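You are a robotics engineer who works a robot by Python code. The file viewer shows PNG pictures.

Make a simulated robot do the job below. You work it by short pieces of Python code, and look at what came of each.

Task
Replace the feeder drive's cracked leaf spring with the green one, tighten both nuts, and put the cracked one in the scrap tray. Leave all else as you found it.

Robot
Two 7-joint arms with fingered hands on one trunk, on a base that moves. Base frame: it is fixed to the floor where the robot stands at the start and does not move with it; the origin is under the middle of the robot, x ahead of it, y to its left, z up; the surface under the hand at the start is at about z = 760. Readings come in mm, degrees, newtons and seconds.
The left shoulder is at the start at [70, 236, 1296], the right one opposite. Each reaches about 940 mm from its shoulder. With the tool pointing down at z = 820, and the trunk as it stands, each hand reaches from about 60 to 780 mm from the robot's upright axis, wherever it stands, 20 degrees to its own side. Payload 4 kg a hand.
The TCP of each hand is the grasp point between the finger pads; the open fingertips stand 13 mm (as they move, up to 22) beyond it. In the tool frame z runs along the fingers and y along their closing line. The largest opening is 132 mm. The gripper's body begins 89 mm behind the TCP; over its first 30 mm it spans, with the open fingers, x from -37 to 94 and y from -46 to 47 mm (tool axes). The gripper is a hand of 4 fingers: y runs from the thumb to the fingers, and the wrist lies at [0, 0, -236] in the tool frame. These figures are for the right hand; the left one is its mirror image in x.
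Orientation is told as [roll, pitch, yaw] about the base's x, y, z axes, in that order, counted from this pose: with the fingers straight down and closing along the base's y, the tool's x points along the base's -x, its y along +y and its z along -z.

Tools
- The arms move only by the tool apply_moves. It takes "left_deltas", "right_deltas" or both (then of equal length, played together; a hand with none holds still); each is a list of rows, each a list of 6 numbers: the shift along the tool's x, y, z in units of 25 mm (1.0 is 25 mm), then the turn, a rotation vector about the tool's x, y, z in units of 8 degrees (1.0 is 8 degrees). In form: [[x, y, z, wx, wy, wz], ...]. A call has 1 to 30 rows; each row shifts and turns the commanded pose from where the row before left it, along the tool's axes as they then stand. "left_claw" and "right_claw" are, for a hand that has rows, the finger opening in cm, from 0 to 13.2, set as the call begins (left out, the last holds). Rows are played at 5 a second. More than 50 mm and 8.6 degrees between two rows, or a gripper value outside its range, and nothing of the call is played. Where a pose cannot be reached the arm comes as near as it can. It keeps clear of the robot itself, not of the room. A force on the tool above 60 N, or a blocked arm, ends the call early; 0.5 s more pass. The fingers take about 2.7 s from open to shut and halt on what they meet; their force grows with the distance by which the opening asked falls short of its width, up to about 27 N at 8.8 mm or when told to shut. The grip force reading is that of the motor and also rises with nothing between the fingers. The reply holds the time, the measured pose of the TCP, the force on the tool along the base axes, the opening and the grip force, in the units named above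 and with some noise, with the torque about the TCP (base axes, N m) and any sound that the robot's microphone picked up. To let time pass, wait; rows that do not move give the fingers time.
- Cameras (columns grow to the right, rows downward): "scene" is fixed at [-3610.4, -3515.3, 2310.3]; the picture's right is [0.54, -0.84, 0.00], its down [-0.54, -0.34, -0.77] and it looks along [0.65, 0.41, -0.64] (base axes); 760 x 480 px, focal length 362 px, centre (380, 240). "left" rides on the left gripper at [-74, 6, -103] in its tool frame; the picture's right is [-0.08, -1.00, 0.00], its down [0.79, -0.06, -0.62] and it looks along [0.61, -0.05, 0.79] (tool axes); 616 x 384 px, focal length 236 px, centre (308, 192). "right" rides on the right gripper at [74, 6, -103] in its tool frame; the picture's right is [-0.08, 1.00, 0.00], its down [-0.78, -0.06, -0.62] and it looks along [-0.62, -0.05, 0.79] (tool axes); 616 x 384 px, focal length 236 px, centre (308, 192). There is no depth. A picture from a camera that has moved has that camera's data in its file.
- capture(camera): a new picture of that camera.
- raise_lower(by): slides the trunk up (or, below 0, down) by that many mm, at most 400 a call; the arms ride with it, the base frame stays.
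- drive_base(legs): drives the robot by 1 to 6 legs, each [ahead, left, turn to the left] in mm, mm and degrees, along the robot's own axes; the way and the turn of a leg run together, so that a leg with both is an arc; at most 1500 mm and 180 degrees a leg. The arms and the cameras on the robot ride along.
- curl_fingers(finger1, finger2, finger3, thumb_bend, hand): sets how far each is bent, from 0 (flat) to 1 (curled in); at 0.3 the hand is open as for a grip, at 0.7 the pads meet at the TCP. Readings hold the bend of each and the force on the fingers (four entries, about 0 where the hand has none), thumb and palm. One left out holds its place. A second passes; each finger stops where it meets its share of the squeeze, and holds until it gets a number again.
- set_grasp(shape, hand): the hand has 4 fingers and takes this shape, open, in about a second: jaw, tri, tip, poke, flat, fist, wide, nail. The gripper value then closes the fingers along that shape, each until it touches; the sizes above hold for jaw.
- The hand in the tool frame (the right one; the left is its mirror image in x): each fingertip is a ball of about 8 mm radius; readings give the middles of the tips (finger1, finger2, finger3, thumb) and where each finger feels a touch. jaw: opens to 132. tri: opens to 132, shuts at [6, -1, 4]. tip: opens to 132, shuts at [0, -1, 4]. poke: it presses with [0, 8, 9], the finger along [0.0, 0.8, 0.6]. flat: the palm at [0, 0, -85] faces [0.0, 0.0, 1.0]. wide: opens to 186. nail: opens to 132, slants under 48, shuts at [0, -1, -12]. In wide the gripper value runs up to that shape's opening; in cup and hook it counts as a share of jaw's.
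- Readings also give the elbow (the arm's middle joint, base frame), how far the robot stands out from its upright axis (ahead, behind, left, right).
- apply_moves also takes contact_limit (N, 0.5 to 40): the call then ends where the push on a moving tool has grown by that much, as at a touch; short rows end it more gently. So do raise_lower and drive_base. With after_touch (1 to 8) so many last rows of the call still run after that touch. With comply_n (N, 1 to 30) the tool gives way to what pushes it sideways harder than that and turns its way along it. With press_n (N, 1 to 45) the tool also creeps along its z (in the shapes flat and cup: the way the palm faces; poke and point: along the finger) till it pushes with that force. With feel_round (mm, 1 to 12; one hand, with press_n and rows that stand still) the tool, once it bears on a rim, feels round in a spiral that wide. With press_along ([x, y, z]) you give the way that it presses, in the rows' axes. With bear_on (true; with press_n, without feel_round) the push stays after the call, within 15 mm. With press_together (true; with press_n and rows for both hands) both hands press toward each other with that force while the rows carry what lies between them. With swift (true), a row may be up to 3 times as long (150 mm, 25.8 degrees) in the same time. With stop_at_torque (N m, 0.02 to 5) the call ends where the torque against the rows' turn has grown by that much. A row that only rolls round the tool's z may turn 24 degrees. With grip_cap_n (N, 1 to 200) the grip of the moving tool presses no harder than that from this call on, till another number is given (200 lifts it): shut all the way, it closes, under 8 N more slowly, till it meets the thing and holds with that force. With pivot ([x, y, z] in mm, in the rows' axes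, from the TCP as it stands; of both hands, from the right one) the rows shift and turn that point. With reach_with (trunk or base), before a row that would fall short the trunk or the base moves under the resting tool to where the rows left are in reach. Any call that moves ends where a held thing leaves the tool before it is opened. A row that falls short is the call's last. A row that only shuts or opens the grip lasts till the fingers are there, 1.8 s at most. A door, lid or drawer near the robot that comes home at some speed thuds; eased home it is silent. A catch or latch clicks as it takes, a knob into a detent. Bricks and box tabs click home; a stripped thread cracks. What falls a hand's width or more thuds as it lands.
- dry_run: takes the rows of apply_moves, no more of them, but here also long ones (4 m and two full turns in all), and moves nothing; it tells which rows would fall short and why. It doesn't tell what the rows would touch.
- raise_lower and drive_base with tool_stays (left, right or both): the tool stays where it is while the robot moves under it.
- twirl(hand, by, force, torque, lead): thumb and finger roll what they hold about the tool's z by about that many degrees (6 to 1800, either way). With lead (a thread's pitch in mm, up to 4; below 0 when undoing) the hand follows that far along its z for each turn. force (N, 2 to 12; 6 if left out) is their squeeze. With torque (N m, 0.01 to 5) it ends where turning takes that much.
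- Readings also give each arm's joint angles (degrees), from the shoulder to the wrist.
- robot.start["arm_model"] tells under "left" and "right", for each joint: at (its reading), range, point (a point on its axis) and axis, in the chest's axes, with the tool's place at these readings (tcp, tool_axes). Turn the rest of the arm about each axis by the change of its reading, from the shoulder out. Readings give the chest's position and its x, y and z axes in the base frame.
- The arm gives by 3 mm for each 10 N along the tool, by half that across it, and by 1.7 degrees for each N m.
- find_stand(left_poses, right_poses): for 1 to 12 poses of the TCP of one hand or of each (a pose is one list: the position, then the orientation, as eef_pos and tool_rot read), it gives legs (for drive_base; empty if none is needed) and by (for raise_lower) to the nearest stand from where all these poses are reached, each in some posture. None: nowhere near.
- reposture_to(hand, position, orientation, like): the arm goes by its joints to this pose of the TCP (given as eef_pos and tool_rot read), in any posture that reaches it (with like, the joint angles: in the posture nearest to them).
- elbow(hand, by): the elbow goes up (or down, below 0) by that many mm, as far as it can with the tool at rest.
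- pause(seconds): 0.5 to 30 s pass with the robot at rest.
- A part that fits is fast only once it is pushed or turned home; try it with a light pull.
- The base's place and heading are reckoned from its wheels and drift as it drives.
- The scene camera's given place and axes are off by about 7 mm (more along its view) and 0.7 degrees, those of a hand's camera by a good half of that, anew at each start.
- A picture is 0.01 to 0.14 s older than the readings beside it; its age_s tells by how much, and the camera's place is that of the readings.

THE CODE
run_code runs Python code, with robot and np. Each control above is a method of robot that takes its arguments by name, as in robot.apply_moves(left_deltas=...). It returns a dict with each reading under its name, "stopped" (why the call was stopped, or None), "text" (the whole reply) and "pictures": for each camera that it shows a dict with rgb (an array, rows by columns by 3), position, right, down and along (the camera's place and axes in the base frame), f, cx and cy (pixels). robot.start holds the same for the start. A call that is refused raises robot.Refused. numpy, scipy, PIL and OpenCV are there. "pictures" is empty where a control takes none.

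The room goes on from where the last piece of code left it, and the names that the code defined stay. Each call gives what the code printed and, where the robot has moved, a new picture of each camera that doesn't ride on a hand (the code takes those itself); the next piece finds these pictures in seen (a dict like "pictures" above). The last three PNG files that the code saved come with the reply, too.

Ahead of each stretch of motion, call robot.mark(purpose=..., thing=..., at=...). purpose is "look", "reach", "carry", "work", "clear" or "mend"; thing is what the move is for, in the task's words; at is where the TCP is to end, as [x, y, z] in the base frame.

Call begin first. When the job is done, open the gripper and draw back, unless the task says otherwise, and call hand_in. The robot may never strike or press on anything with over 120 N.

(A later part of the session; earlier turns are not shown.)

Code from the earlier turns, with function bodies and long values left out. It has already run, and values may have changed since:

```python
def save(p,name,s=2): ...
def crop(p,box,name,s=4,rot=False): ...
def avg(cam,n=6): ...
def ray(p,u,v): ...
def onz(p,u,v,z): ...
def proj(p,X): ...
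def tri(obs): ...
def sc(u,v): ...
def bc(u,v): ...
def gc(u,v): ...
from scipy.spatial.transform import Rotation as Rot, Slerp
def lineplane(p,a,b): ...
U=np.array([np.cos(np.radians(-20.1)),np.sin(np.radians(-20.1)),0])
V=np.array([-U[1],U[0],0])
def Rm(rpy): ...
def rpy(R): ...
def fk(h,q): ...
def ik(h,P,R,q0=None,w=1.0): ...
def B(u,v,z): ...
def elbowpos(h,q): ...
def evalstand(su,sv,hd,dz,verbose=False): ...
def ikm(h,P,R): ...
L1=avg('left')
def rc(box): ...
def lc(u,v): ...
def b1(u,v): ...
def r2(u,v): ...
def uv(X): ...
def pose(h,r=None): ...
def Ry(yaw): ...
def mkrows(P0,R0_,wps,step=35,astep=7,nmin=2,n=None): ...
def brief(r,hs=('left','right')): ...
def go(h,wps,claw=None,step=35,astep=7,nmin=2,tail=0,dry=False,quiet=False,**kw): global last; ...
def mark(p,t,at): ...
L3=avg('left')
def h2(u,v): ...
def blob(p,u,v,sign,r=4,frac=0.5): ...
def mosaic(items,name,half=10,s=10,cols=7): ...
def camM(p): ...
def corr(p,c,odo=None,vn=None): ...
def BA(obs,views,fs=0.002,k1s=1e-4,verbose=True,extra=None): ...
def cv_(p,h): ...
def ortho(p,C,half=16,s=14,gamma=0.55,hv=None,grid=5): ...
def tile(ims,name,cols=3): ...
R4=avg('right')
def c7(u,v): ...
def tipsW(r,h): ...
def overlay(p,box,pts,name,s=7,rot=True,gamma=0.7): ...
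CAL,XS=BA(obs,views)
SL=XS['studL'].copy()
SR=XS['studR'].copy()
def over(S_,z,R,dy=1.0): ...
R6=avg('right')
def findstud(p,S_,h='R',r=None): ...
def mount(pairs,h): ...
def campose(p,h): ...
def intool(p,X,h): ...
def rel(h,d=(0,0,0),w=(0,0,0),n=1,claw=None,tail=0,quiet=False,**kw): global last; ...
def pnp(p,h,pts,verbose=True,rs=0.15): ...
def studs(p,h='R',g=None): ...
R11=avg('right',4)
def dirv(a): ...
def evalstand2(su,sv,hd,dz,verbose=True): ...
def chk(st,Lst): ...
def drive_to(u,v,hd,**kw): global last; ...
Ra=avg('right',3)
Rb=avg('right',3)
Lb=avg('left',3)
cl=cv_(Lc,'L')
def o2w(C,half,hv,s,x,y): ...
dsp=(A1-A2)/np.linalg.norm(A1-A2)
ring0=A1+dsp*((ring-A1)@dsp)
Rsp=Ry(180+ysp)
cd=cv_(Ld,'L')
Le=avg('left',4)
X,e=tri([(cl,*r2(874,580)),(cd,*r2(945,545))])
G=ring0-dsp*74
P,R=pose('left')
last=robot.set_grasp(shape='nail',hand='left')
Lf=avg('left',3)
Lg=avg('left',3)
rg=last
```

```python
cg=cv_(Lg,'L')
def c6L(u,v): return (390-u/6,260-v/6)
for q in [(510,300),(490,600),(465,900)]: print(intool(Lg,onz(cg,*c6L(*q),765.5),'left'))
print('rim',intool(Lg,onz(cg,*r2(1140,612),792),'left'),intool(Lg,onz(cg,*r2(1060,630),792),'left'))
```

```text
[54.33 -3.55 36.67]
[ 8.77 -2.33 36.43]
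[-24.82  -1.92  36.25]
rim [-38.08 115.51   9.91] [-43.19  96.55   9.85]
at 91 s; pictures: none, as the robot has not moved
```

```python
def rows_tool(h,segs):
    rows=[]
    for d,w,n in segs: rows+=[[float(x) for x in np.r_[np.array(d)/25/n,np.array(w)/8/n]]]*n
    return rows
def play(h,segs,claw=None,quiet=False,**kw):
    global last
    a={h+'_deltas':rows_tool(h,segs)}
    if claw is not None: a[h+'_claw']=float(claw)
    last=robot.apply_moves(**a,**kw)
    if not quiet: brief(last,(h,))
    return last
O=(0,0,0)
play('left',[((-2.5,-1.1,14),(0,0,-1.2),3),((0,0,24),O,5)],contact_limit=4)
play('left',[(O,O,8)],press_n=3)
```

```text
t 93.0 stopped: None
left [1077.6, 57.7, 761.6] uv [992.1 424.5 761.6] [0.1, 0.2, 147.2] F [0.6, -0.6, 0.7] M [-0.01, 0.01, -0.01] gap 24.2 grip 0.2
   q [75.4, 29.0, -126.0, 27.6, -54.2, 29.3, 4.9] elbow [ 725.  355. 1197.] ff [0.1, 0.1, 0.0, 0.1, 0.0, 0.1] tips [[-22.9, 103.3, -13.4], [-0.6, 20.2, -11.2], [22.4, 101.3, -10.9], [-0.8, -21.6, -11.8]]
  > left joints allow a turn about the tool's z of: [190.0, -170.0]
t 95.1 stopped: None
left [1079.2, 57.4, 757.0] uv [993.7 424.8 757. ] [-0.1, 0.1, 147.2] F [-1.0, -0.3, 2.5] M [-0.01, -0.04, -0.02] gap 24.5 grip 0.0
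   q [73.9, 27.2, -127.9, 24.1, -52.8, 31.9, 5.4] elbow [ 729.  347. 1186.] ff [0.0, 1.8, 0.0, 0.1, 1.1, 0.0] tips [[-22.9, 103.3, -13.4], [-0.6, 20.2, -11.2], [23.4, 102.0, -11.1], [-0.5, -22.4, -13.3]]
  > left_mean force: [-0.02, -0.03, 1.11]
  > left_touch: [-, [-1.2, 17.0, -2.9], -, [-0.1, -21.8, -2.3]]
  > right_mean force: [-0.18, 0.2, -0.22]
  > left joints allow a turn about the tool's z of: [190.0, -170.0]
at 95 s; pictures: scene
```

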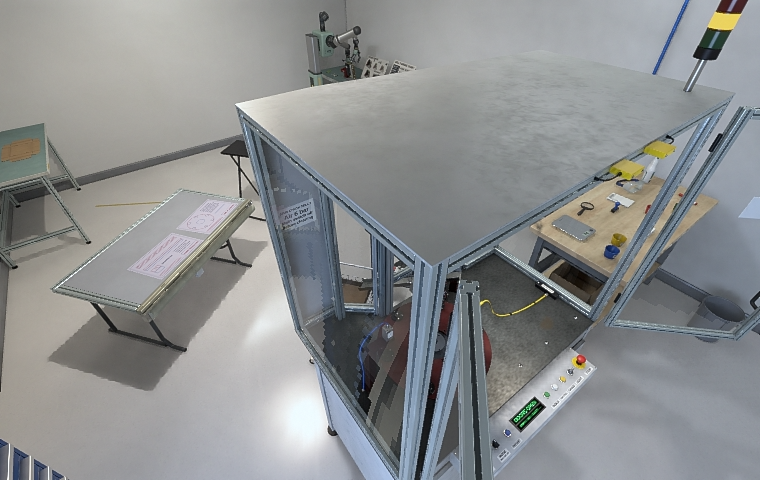

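```python
play('left',[(O,O,6)],claw=0,press_n=3,grip_cap_n=6)
Lh=avg('left',3); crop(Lh,(200,30,420,320),'l.png',4,True)
```

```text
t 96.8 stopped: None
left [1078.6, 56.1, 757.2] uv [993.6 423.4 757.2] [0.2, 0.2, 147.2] F [-0.8, -0.5, 6.4] M [-0.29, 0.17, -0.01] gap 9.2 grip 5.1
   q [73.9, 27.1, -128.1, 23.9, -52.7, 32.4, 5.4] elbow [ 729.  347. 1186.] ff [1.6, 3.5, 1.6, 0.0, 4.2, 0.1] tips [[-22.9, 98.6, -9.3], [-0.8, 10.5, -12.3], [22.7, 99.5, -9.1], [0.6, -15.8, -12.8]]
  > left_mean force: [0.19, -0.01, 3.11]
  > left_touch: [[-23.1, 98.5, -2.0], [0.5, 4.2, -7.5], [22.7, 99.1, -1.7], [0.7, -7.8, -7.9]]
  > right_mean force: [0.28, 0.16, -0.01]
  > left joints allow a turn about the tool's z of: [190.0, -170.0]
at 97 s; pictures: scene, l.png
```

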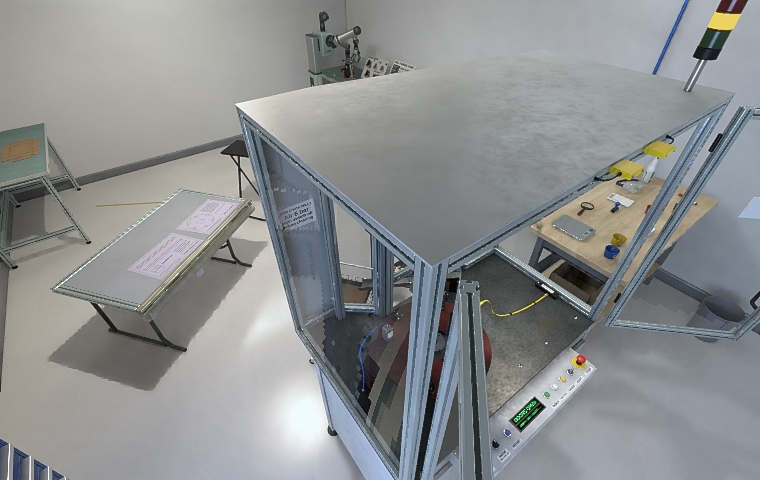

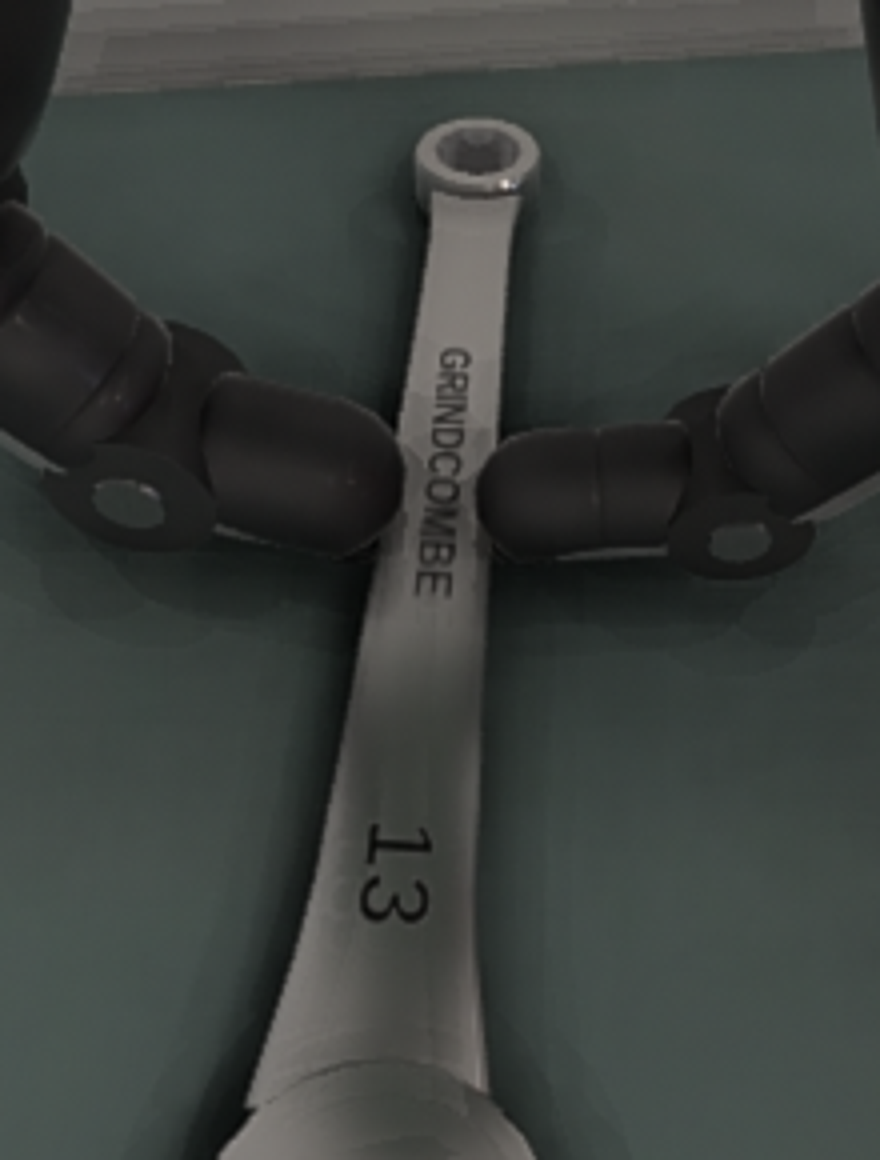

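```python
mark('carry','spanner',B(627,229,785))
play('left',[((0,0,-20),O,3),(O,O,2)])
Li=avg('left',3); crop(Li,(200,30,420,320),'l.png',4,True)
```

```text
t 98.3 stopped: None
left [1078.2, 57.0, 775.2] uv [992.9 424.1 775.2] [-0.3, 0.1, 147.6] F [-0.4, -0.1, -0.9] M [0.0, -0.04, -0.02] gap 7.0 grip 4.4
   q [77.5, 31.4, -123.4, 32.2, -56.4, 25.5, 4.8] elbow [ 726.  368. 1209.] ff [0.0, 5.3, 0.0, 0.1, 5.7, 0.0] tips [[-22.8, 86.6, 0.5], [0.3, 10.3, -10.8], [22.9, 85.6, -0.8], [0.6, -15.8, -12.8]]
  > left_mean force: [0.2, -0.11, -0.65]
  > left_touch: [-, [-1.8, 4.6, -5.0], -, [0.1, -8.1, -4.5]]
  > right_mean force: [0.08, -0.01, -0.4]
  > left joints allow a turn about the tool's z of: [190.0, -180.0]
at 98 s; pictures: scene, l.png
```

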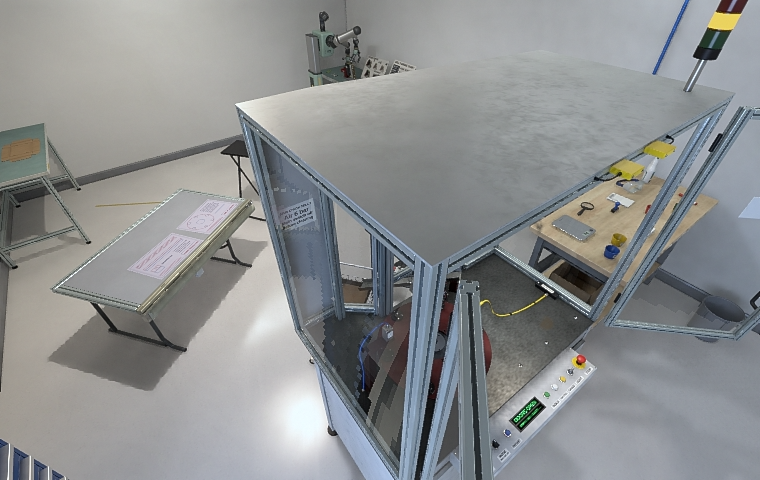

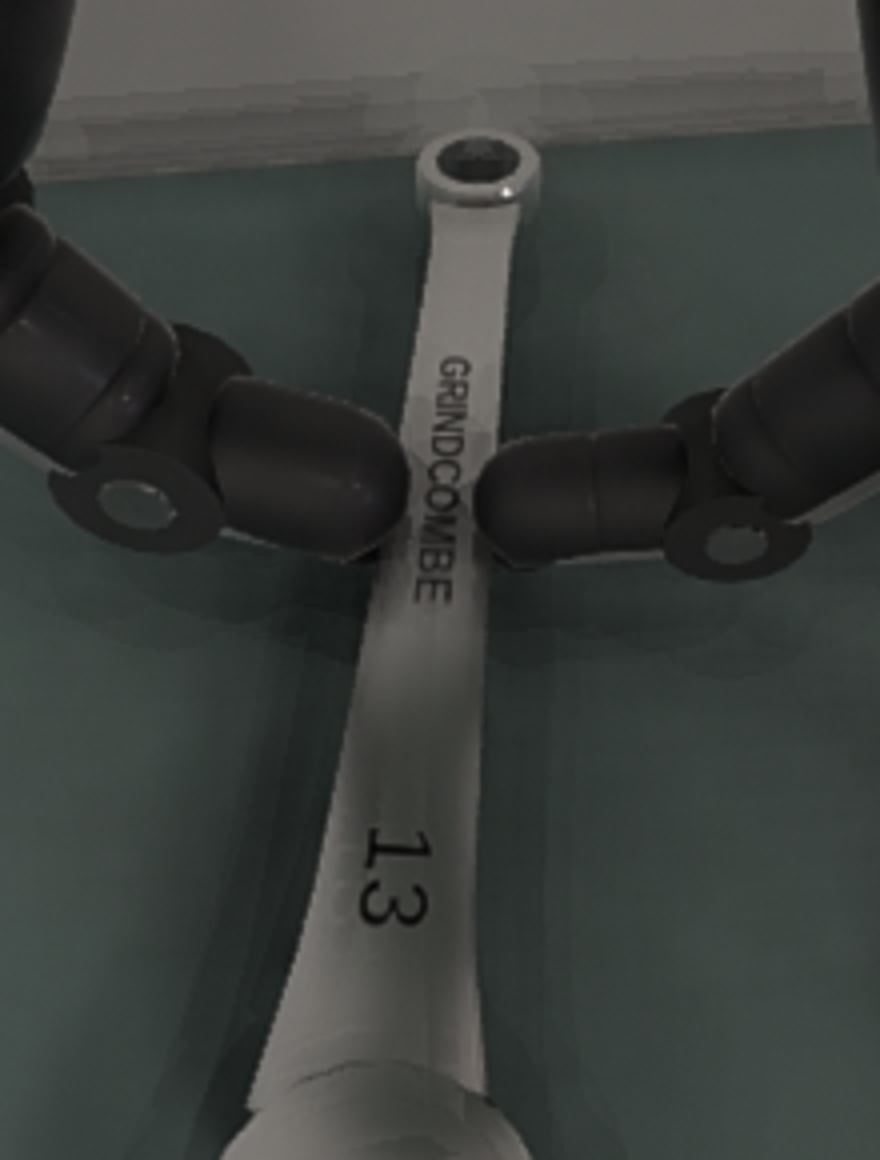

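```python
Hl=XS['Hl']
for z in (775,):
    tile([ortho(c,[Hl[0],Hl[1],z],half=45,hv=75,s=4,gamma=.9,grid=10) for c in (cv_(L1,'L'),cv_(L3,'L'),cv_(R6,'R'),cv_(Ra,'R'),cv_(Rb,'R'),cv_(Lb,'L'))],'a.png',2)
# odometry check after the drive
for nm,p,h in (('Rb',Rb,'R'),('Lb',Lb,'L')):
    c=cv_(p,h); it=[]
    for n in ('studL','studR','bNL','bNR','bFR','Hr','Hl'):
        q=proj(c,XS[n])
        if 10<q[0]<606 and 10<q[1]<374: it.append((n+nm,p,q))
    mosaic(it,nm+'.png')
```

```text
at 98 s; pictures: a.png, Rb.png, Lb.png
```

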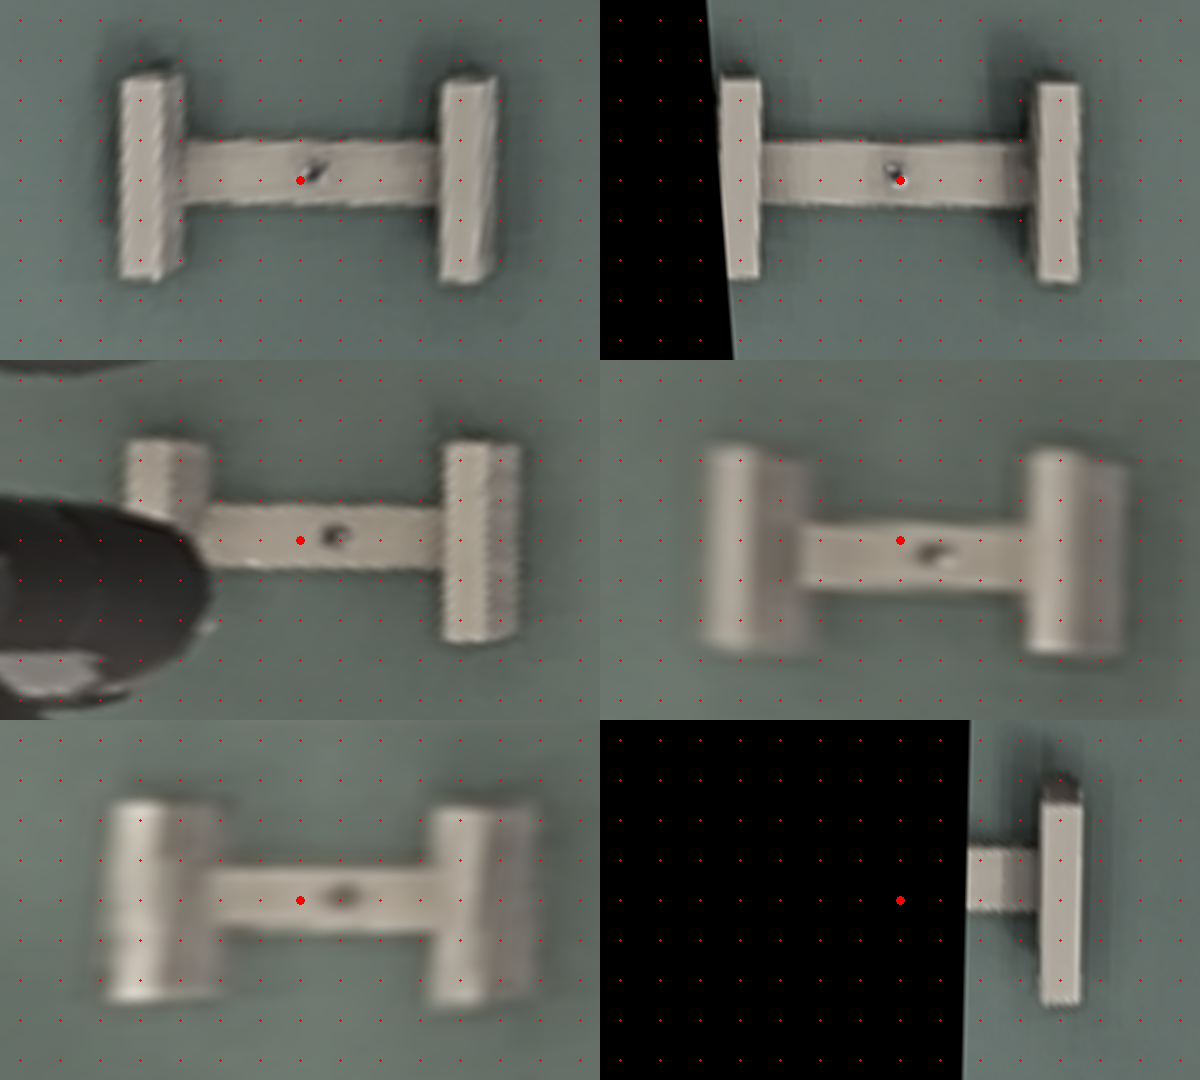

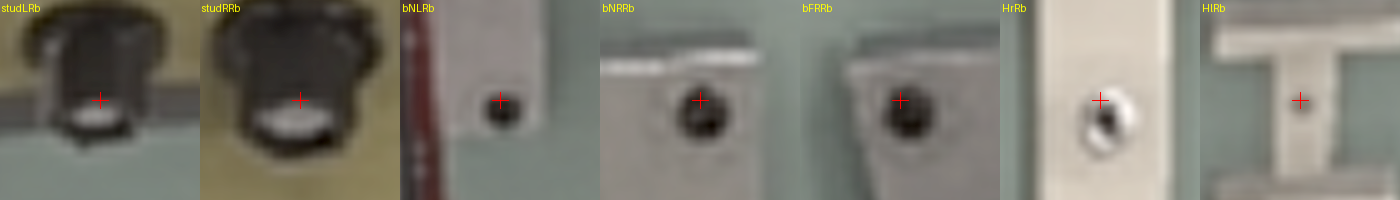

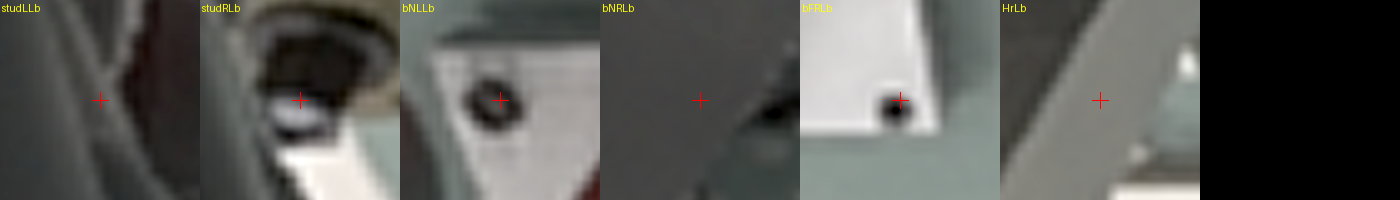

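```python
ci=cv_(Li,'L')
def tool_ray_z(p,h,u,v,z):
    c=cv_(p,h[0].upper()); P,R=campose(p,h); o=R.T@(c['position']-P); d=R.T@ray(c,u,v); return o+d*(z-o[2])/d[2]
def c4L(u,v): return (420-u/4,320-v/4)
print('ring in tool',tool_ray_z(Li,'left',*c4L(478,160),-9.5), tool_ray_z(Li,'left',*c4L(440,520),-7), tool_ray_z(Li,'left',*c4L(398,880),-7))
RC=B(628.5,229,775)
R_=Ry(90)
T=over(RC-V*23,800,R_,2.0)
P,R=pose('left')
W=[(P+[0,0,45],R),(B(900,385,865),Ry(150)),(B(680,235,850),Ry(97)),(T,R_)]
go('left',W,dry=True,step=28,astep=7)
go('left',W,step=28,astep=7,tail=2)
Lj=avg('left',3); crop(Lj,(0,0,616,384),'l.png',2,True)
```

```text
ring in tool [78.22 -2.53 -9.5 ] [ 0.58 -2.29 -7.  ] [-43.71  -2.44  -7.  ]
23 every row is in reach
left fingertips at the last pose, as now bent (base frame): [[586.0, 31.0, 800.0], [650.0, -17.0, 811.0], [570.0, -12.0, 800.0], [673.0, -26.0, 813.0]]
t 104.1 stopped: None
left [658.7, -19.8, 802.5] uv [625.4 207.8 802.5] [0.3, 0.3, 70.0] F [-0.8, 0.3, -0.9] M [-0.02, -0.01, -0.01] gap 6.6 grip 6.6
   q [80.2, 50.4, -124.1, 132.6, -60.6, -31.7, -9.4] elbow [ 670.  462. 1237.] ff [0.0, 6.7, 0.0, 0.0, 7.8, 0.0] tips [[-23.3, 78.4, 3.4], [0.3, 10.3, -10.8], [23.6, 77.6, 4.4], [0.6, -15.8, -12.8]]
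  > left_mean force: [0.1, -0.37, -0.74]
  > left_touch: [-, [-0.7, 5.2, -5.4], -, [0.3, -8.8, -4.7]]
  > right_mean force: [-0.41, -0.16, -0.02]
  > left joints allow a turn about the tool's z of: [160.0, -180.0]
at 104 s; pictures: scene, l.png
```

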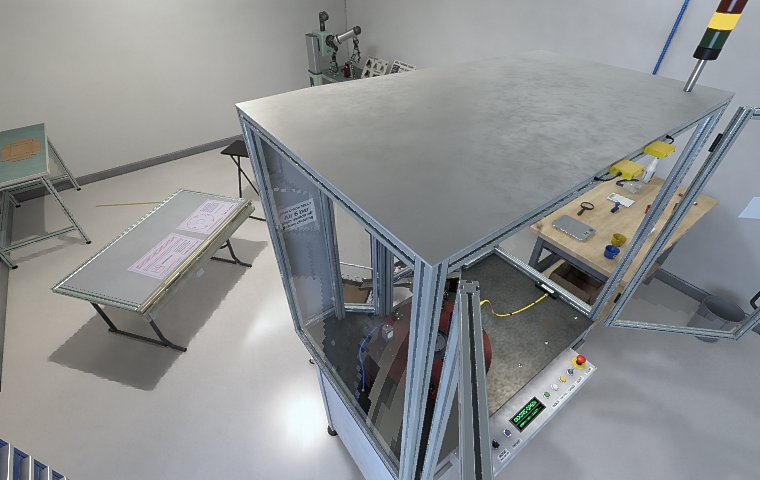

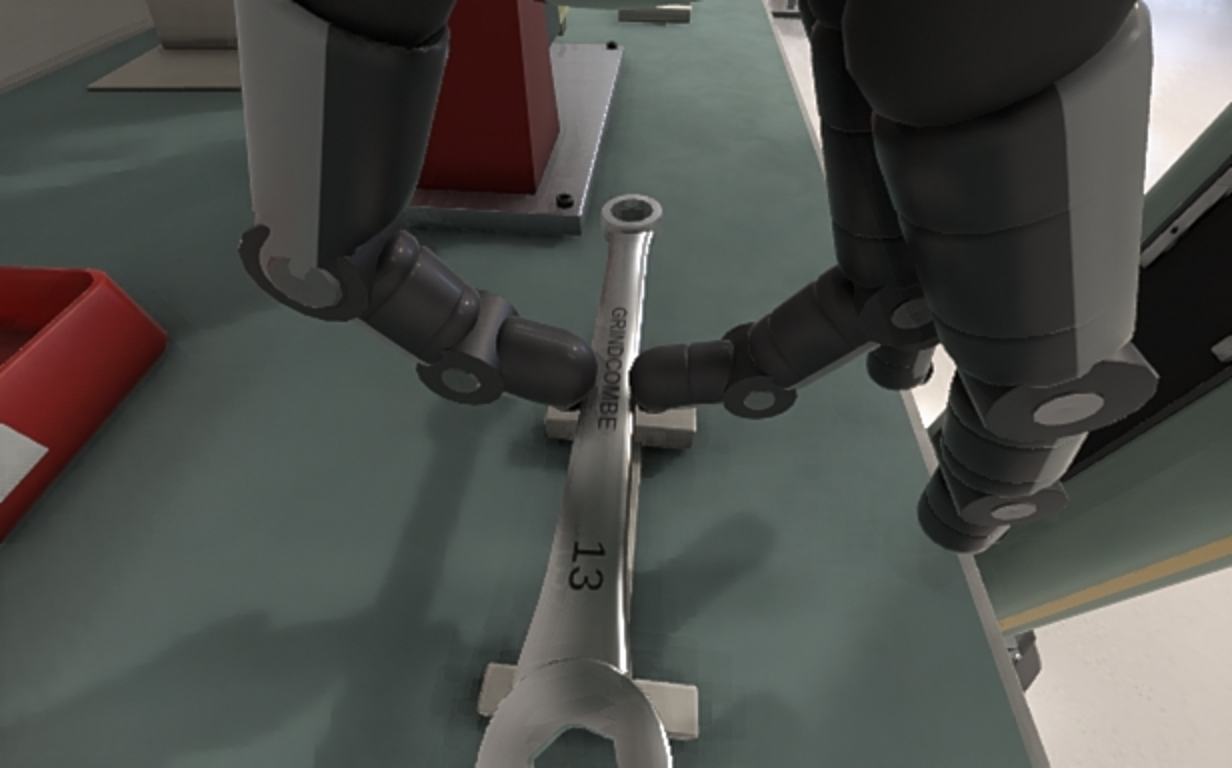

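```python
cj=cv_(Lj,'L')
for q in [(547,407),(697,408),(697,430),(484,664),(698,686),(698,738)]:
    X=onz(cj,*r2(*q),775); print(q,uv(X),intool(Lj,X,'left'))
play('left',[((0,0,20),O,3),((0,0,16),O,8)],contact_limit=2.5)
Lk=avg('left',3); crop(Lk,(200,0,420,320),'l.png',4,True)
```

```text
(547, 407) [650.99 190.05 775.  ] [ 17.29 -25.89  27.41]
(697, 408) [601.12 186.18 775.  ] [21.18 23.99 27.74]
(697, 430) [601.32 194.93 775.  ] [12.42 23.78 27.67]
(484, 664) [652.81 264.91 775.  ] [-57.57 -27.67  26.83]
(698, 686) [602.73 265.11 775.  ] [-57.75  22.4   27.13]
(698, 738) [602.97 274.73 775.  ] [-67.37  22.17  27.05]
t 106.9 stopped: stopped in row 10 (left hand): the force on the tool changed by as much as was asked; the commanded pose now lies on the row's line, as far along as the tool got
left [659.2, -21.2, 770.3] uv [626.3 206.6 770.3] [0.3, 0.3, 70.0] F [-0.7, 0.1, -0.1] M [-0.04, 0.02, 0.0] gap 6.6 grip 5.1
   q [75.6, 49.3, -124.6, 127.6, -56.1, -33.7, -14.3] elbow [ 665.  463. 1221.] ff [0.1, 4.7, 0.0, 0.1, 8.4, 0.0] tips [[-23.1, 83.2, 1.1], [0.3, 10.3, -10.8], [24.0, 82.3, 1.2], [0.1, -15.1, -12.2]]
  > left_touch: [-, [0.1, 5.5, -4.7], -, [0.9, -8.1, -4.6]]
  > left joints allow a turn about the tool's z of: [160.0, -190.0]
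  > stopped in row 10 (left hand): the force on the tool changed by as much as was asked; the commanded pose now lies on the row's line, as far along as the tool got
at 107 s; pictures: scene, l.png
```

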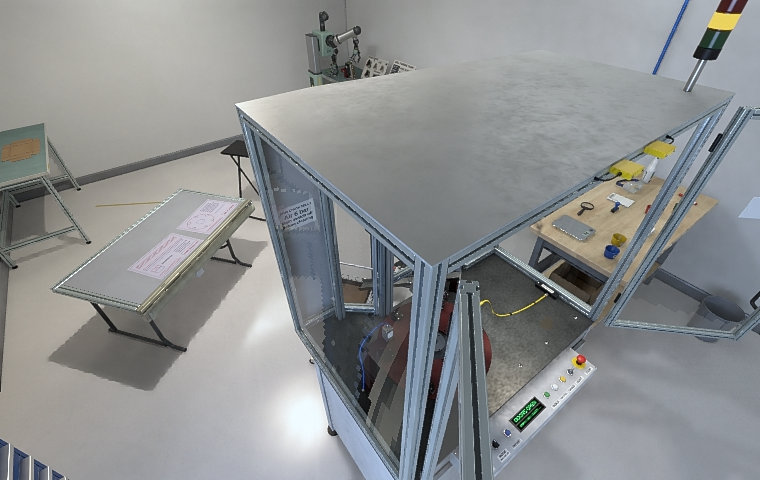

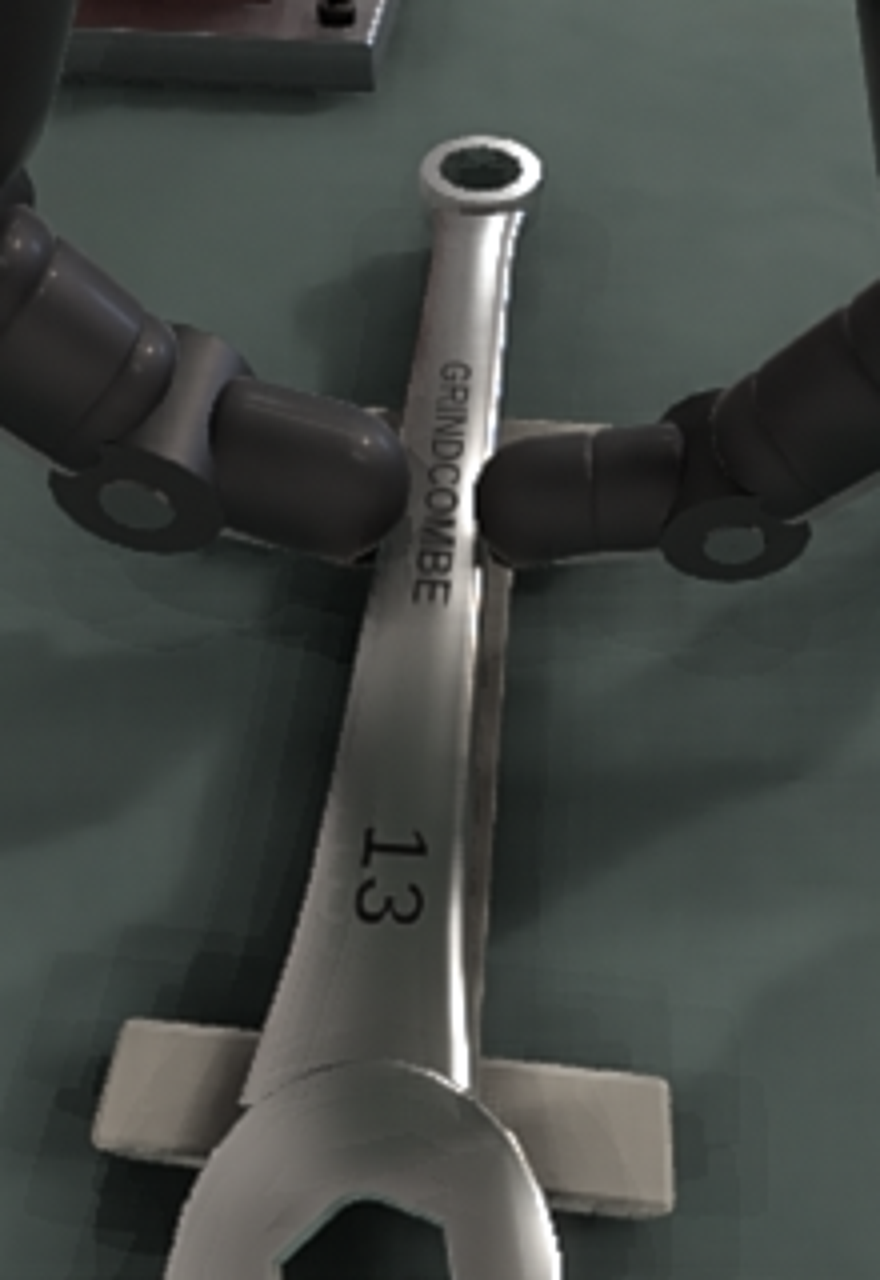

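```python
mark('clear','spanner',B(626,229,808))
play('left',[(O,O,2)],claw=2.6,grip_cap_n=200,quiet=True)
play('left',[((0,0,-14),O,2),((-22.5,0,-22),O,2)],quiet=True)
last=robot.set_grasp(shape='jaw',hand='left'); brief(last,('left',))
Ll=avg('left',3); crop(Ll,(0,0,616,384),'l.png',2,True)
cll=cv_(Ll,'L')
ortho(cll,B(628,205,779),half=35,hv=100,s=6,gamma=.8,grid=10).save('a.png')
```

```text
t 110.6 stopped: None
left [669.1, 1.3, 806.1] uv [627.9 231.2 806.1] [0.3, 0.3, 70.0] F [0.5, -0.5, 0.2] M [0.03, 0.01, 0.0] gap 131.4 grip 0.0
   q [80.7, 56.3, -124.0, 133.4, -60.2, -31.2, -14.9] elbow [ 645.  490. 1245.] ff [0.1, 0.0, 0.1, 0.0, 0.1, 0.0] tips [[-23.9, 75.0, 5.0], [-0.2, 73.1, 6.2], [23.3, 74.6, 4.5], [-0.5, -73.4, 5.0]]
at 111 s; pictures: scene, l.png, a.png
```

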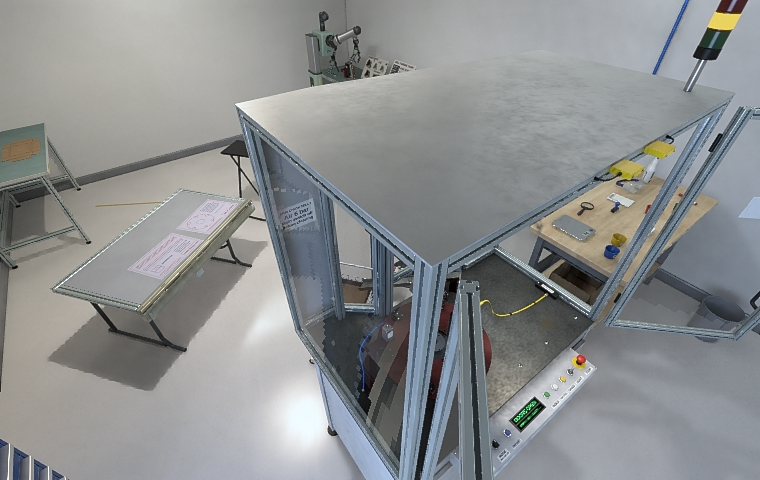

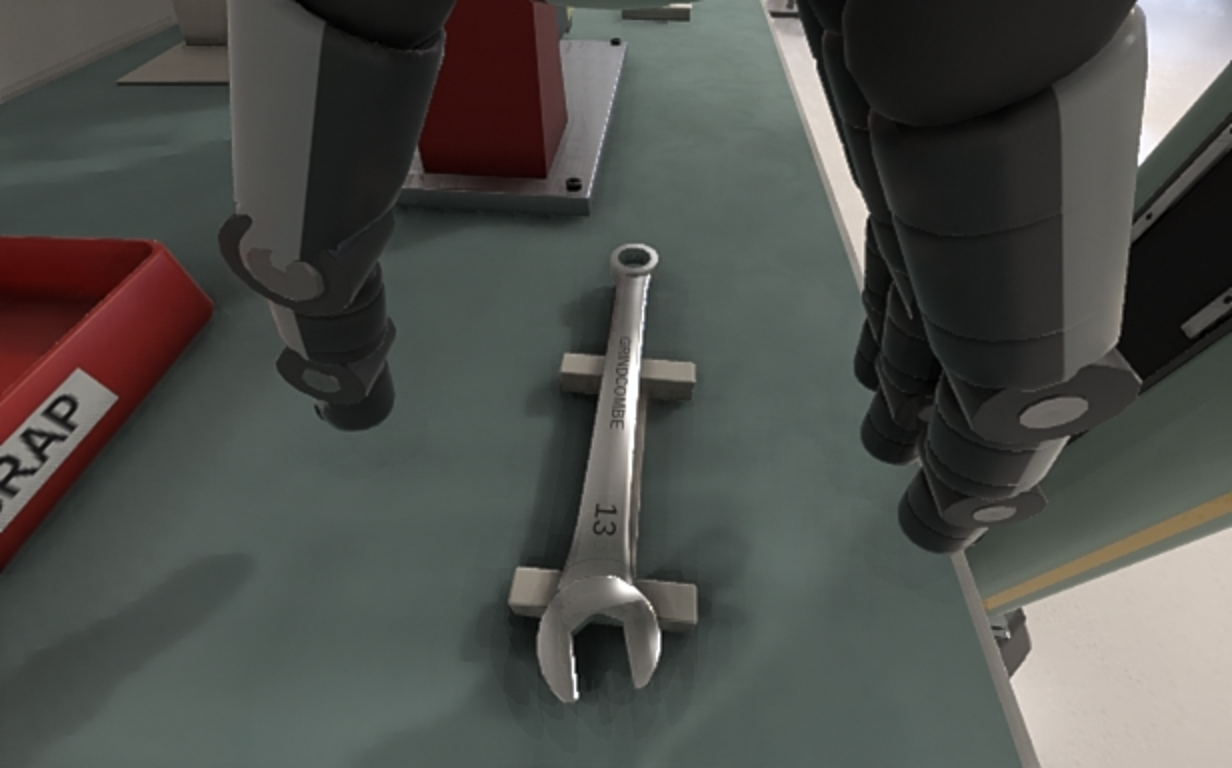

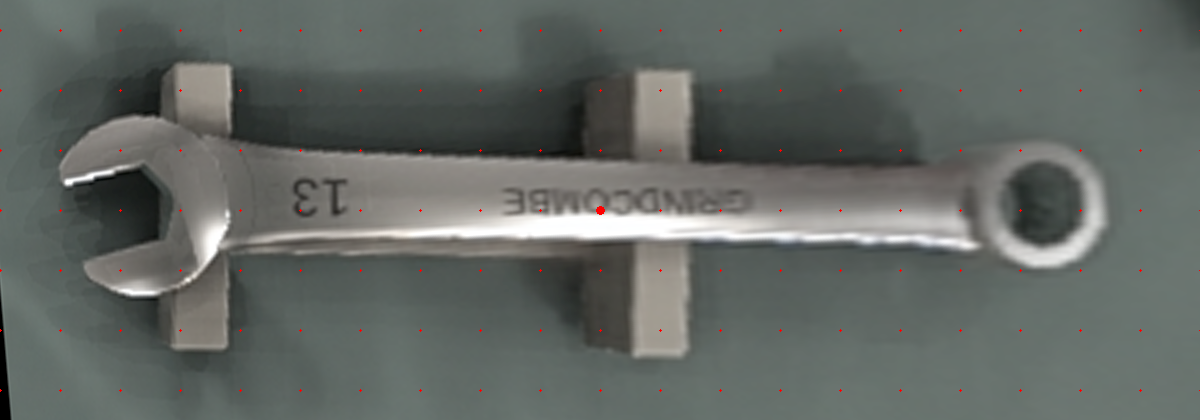

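```python
Rg=Ry(89.3); Gs=B(630.3,229,775)
mark('reach','spanner',over(Gs,779.3,Rg))
Pc,Rc_=campose(Ll,'left'); Pm=(Pc+pose('left')[0])/2
d=Rc_.T@(over(Gs,779.3,Rg)-Pc); d[2]=Pm[2]-779.3; w=np.degrees(Rot.from_matrix(Rc_.T@Rg).as_rotvec()); print(d,w)
play('left',[((d[0],d[1],6),w,3),((0,0,d[2]-6),O,5),(O,O,3)],claw=2.4)
Lm=avg('left',3); rm=last
overlay(cv_(Lm,'L'),(220,40,400,320),[(t,8) for t in tipsW(rm,'left')],'a.png',4)
```

```text
[ 2.69 -1.95 26.98] [ 0.36 -0.3   0.68]
t 113.3 stopped: None
left [668.0, -2.2, 778.8] uv [628.1 227.5 778.8] [-0.4, 0.2, 69.0] F [0.1, 0.2, 0.7] M [-0.04, 0.0, -0.01] gap 23.6 grip 0.1
   q [76.5, 54.2, -124.4, 129.4, -56.2, -34.0, -18.8] elbow [ 651.  480. 1229.] ff [0.1, 0.1, 0.1, 0.1, 0.0, 0.1] tips [[-23.3, 15.5, 4.0], [-0.3, 16.7, 4.2], [23.6, 15.7, 4.5], [0.0, -18.3, 1.9]]
  > left_mean force: [0.09, 0.04, 0.11]
  > right_mean force: [0.0, 0.0, -0.1]
  > left joints allow a turn about the tool's z of: [160.0, -190.0]
at 113 s; pictures: scene, a.png
```

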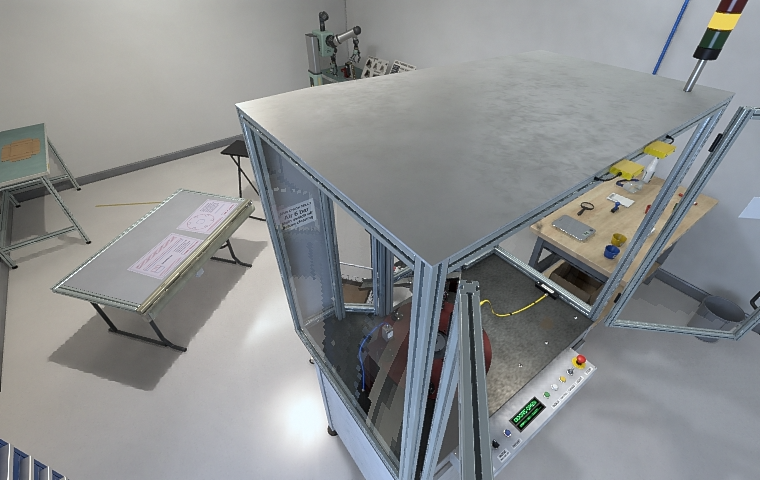

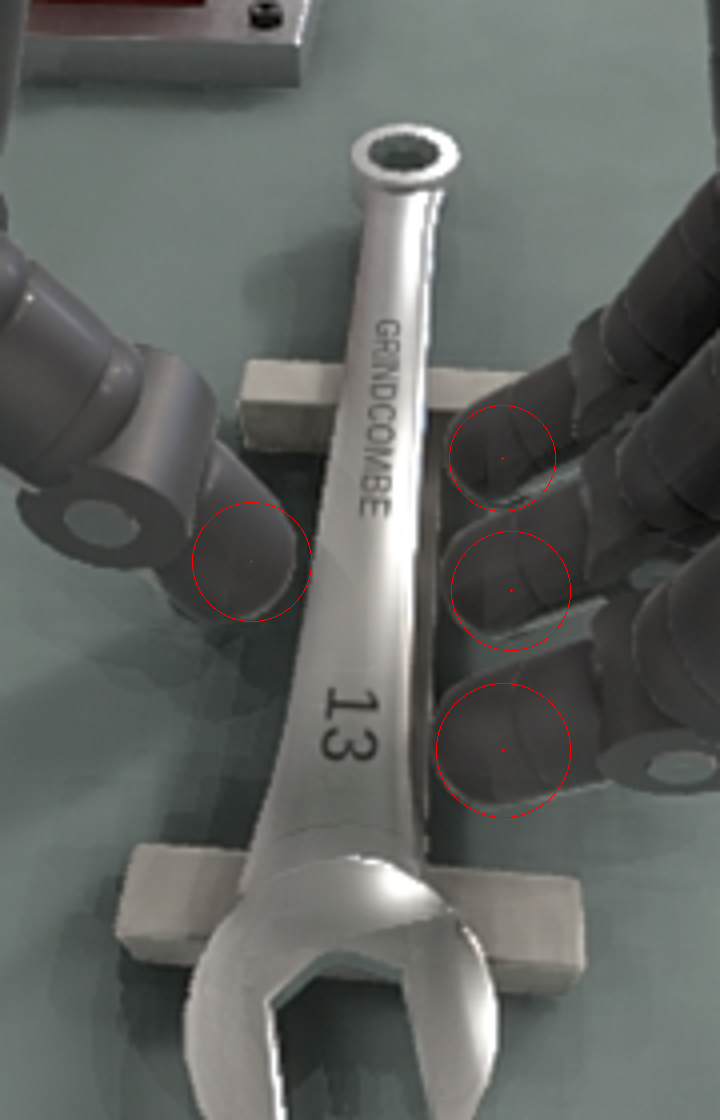

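```python
play('left',[(O,O,5)],claw=0)
Ln=avg('left',3); rn=last
overlay(cv_(Ln,'L'),(220,40,400,320),[],'a.png',4)
```

```text
t 114.8 stopped: None
left [668.0, -2.2, 778.6] uv [628.1 227.5 778.6] [-0.4, 0.1, 69.0] F [0.1, 0.3, 0.2] M [-0.01, -0.02, -0.01] gap 11.0 grip 26.9
   q [76.5, 54.2, -124.4, 129.4, -56.2, -34.0, -18.8] elbow [ 650.  482. 1228.] ff [8.4, 8.2, 8.0, 0.0, 24.7, 0.0] tips [[-23.3, 11.4, 4.3], [-0.5, 12.2, 4.8], [23.0, 10.7, 5.0], [0.2, -14.4, 2.7]]
  > left_mean force: [-0.06, -0.04, 0.16]
  > left_touch: [[-23.5, 7.0, 4.4], [0.1, 6.0, 3.9], [23.9, 5.5, 5.3], [-0.1, -8.4, 3.7]]
  > right_mean force: [-0.09, 0.13, -0.2]
  > left joints allow a turn about the tool's z of: [160.0, -190.0]
at 115 s; pictures: scene, a.png
```

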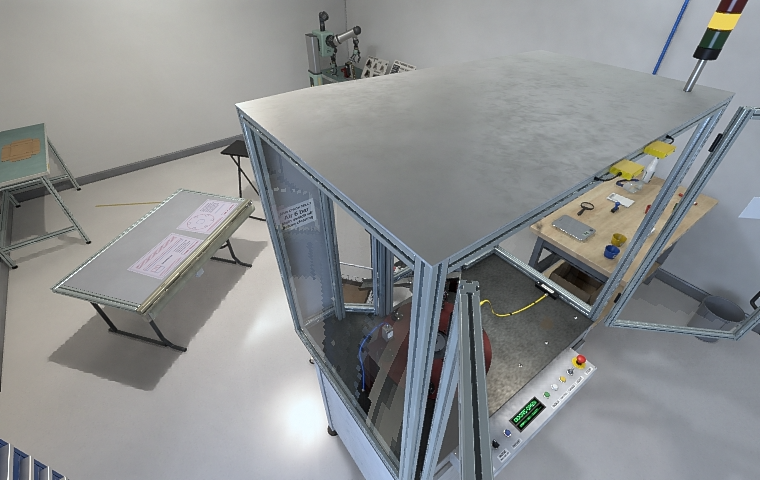

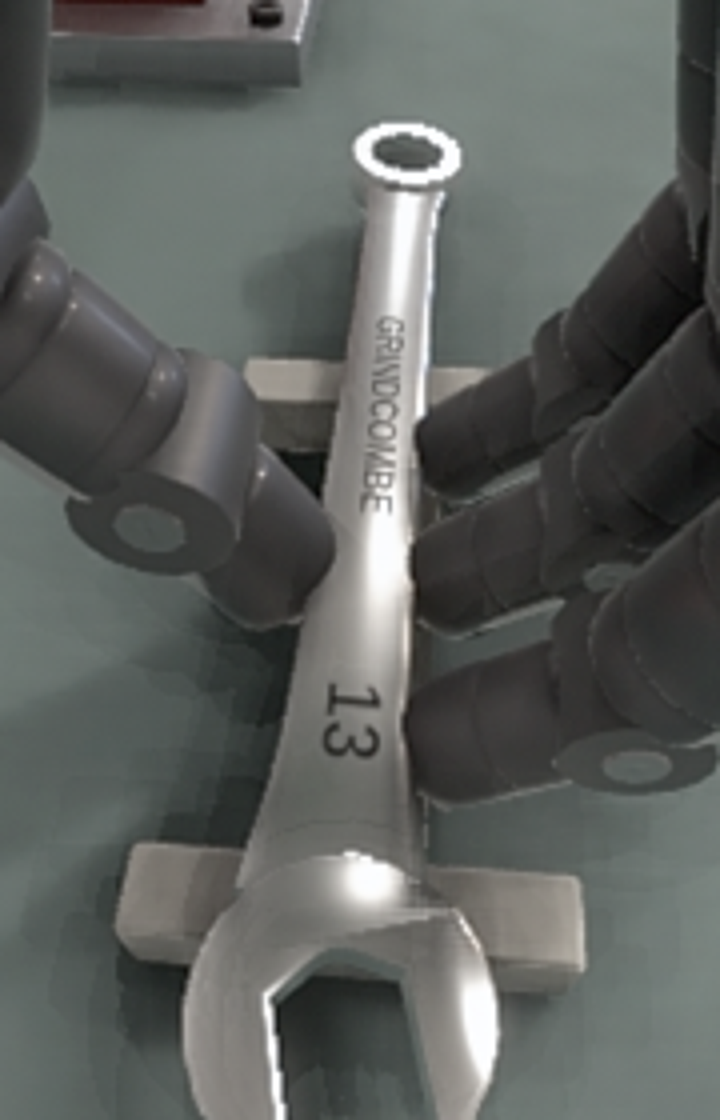

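```python
from scipy.ndimage import map_coordinates
def polar(c,C,e1,e2,rs,na=180,ch=None):
    an=np.radians(np.arange(na)*360/na); X=np.array(C)[None,None]+rs[:,None,None]*(np.cos(an)[None,:,None]*e1+np.sin(an)[None,:,None]*e2)
    d=X-c['position']; a=d@c['along']; mu=c['cx']+c['f']*(d@c['right'])/a-.5; mv=c['cy']+c['f']*(d@c['down'])/a-.5
    g=c['rgb'].astype(float).mean(2) if ch is None else ch
    return map_coordinates(g,[mv,mu],order=3),an
def ringfit(c,C,e1,e2,r0=7.2):
    C=np.array(C,float); rs=np.arange(r0-2.2,r0+2.2,0.05)
    for it in range(5):
        I,an=polar(c,C,e1,e2,rs); gr=np.gradient(I,axis=0); w=np.clip(gr-0.3*gr.max(0),0,None)+1e-9; r=(w*rs[:,None]).sum(0)/w.sum(0)
        A=np.c_[np.ones_like(an),np.cos(an),np.sin(an),np.cos(2*an),np.sin(2*an),np.cos(12*an),np.sin(12*an)]
        k=np.linalg.lstsq(A,r,rcond=None)[0]; C=C+k[1]*e1+k[2]*e2
    return C,k[0],np.hypot(k[5],k[6]),np.degrees(np.arctan2(k[6],k[5]))/12,np.std(r-A@k)
for nm,p,q,zt in (('Lk',Lk,c4L(481,170),-9),('Lm',Lm,(400-405/4,320-153/4),0),('Ln',Ln,(400-408/4,320-153/4),0),('Ll',Ll,r2(634,258),27),('Lj',Lj,r2(632,211),-9),('Lf',Lf,r2(628,336),51),('Lg',Lg,r2(625,303),33)):
    c=cv_(p,'L'); P,R=campose(p,'left'); X=P+R@tool_ray_z(p,'left',*q,zt)
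    C,r,amp,ph,sd=ringfit(c,X,R[:,0],R[:,1]); print(nm,R.T@(C-P),round(r,2),'amp',round(amp,2),'phase',round(ph,1),round(sd,2))
def toolortho(p,h,Ct,half=14,s=16,gamma=.8):
    c=cv_(p,h[0].upper()); P,R=campose(p,h); global U,V
    U0,V0=U,V; U,V=R[:,0],-R[:,1]
    try: return ortho(c,P+R@np.array(Ct,float),half=half,s=s,gamma=gamma)
    finally: U,V=U0,V0
tile([toolortho(Lh,'left',tool_ray_z(Lh,'left',*c4L(478,150),-10.5)),toolortho(Lk,'left',tool_ray_z(Lk,'left',*c4L(481,170),-9)),toolortho(Ln,'left',tool_ray_z(Ln,'left',400-408/4,320-153/4,0))],'a.png')
```

```text
Lk [76.46 -1.9  -9.  ] 7.05 amp 0.1 phase 1.9 0.1
Lm [96.43 -2.31  0.  ] 6.97 amp 0.1 phase 0.2 0.12
Ln [96.64 -1.7  -0.  ] 6.72 amp 0.07 phase 2.1 0.26
Ll [99.35 -1.56 27.  ] 7.05 amp 0.07 phase 1.3 0.13
Lj [77.73 -2.18 -9.  ] 7.22 amp 0.07 phase -1.3 0.11
Lf [74.63 -2.2  51.  ] 7.23 amp 0.11 phase -2.2 0.12
Lg [75.24 -3.75 33.  ] 7.23 amp 0.07 phase -0.7 0.11
at 115 s; pictures: a.png
```

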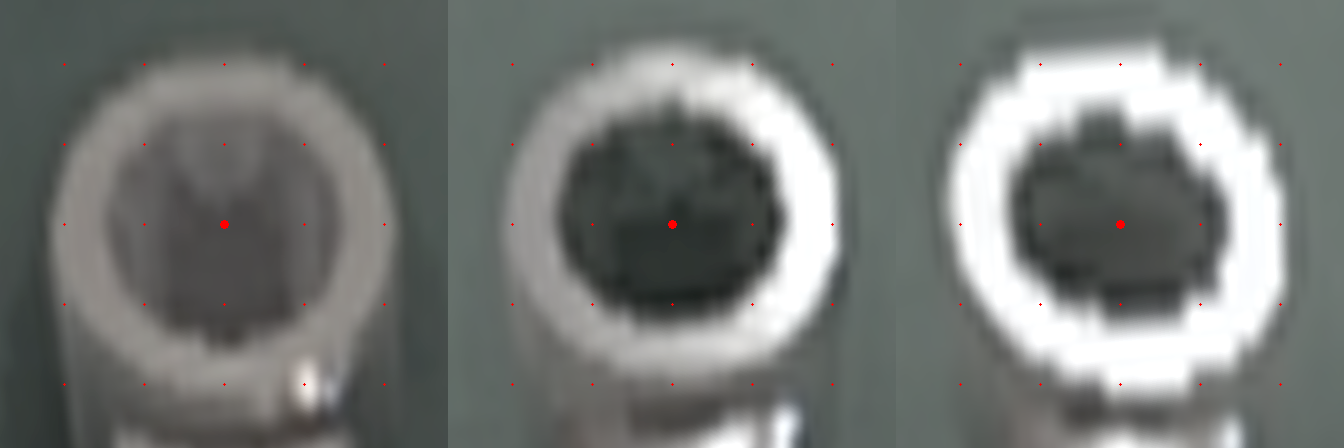

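```python
tile([ortho(cv_(p,'R'),S_+[0,0,1.5],half=13,s=17) for p,S_ in ((R11,SL),(R6,SR),(R4,SR))],'b.png')
RING=np.array([96.5,-1.9,4.2])   # middle of the ring in the tool frame
def ringpose(S_,zmid,yaw):
    R=Ry(yaw); c=np.array([S_[0],S_[1],zmid]); return c-R@RING,R
T,R_=ringpose(SL+V*1.5,994,66)
mark('carry','spanner',T)
P,R=pose('left')
W=[(P+[0,0,60],R),(B(680,190,985),Ry(78)),(T+[0,0,14]+V*20,Ry(68)),(T,R_)]
go('left',W,step=28,astep=7,tail=3)
Lo=avg('left',4); crop(Lo,(200,0,420,320),'l.png',4,True)
Ro=avg('right',4); crop(Ro,(250,240,370,350),'r.png',8,True)
```

```text
t 117.0 stopped: None
left [676.8, -12.1, 902.7] uv [639.7 221.2 902.7] [0.1, -0.1, 64.9] F [0.3, 0.8, -0.3] M [0.02, -0.01, 0.04] gap 11.0 grip 27.1
   q [79.4, 59.3, -99.4, 144.1, -83.5, -18.4, -5.8] elbow [ 639.  501. 1256.] ff [8.3, 8.3, 8.0, 0.1, 24.5, 0.0] tips [[-23.3, 11.4, 4.3], [-0.5, 12.2, 4.8], [23.0, 10.7, 5.0], [0.2, -14.4, 2.7]]
  > left_touch: [[-23.0, 6.9, 4.0], [0.2, 6.1, 4.3], [23.0, 5.9, 4.9], [-0.1, -8.0, 2.7]]
  > left hand out of reach, approached as far as the arm can: row 7 (row 7: joint 4, 5 at its end (1 is at the shoulder); short by 27.0 mm and 2.0 degrees)
  > left joints allow a turn about the tool's z of: [160.0, -170.0]
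at 117 s; pictures: scene, b.png, l.png, r.png
```

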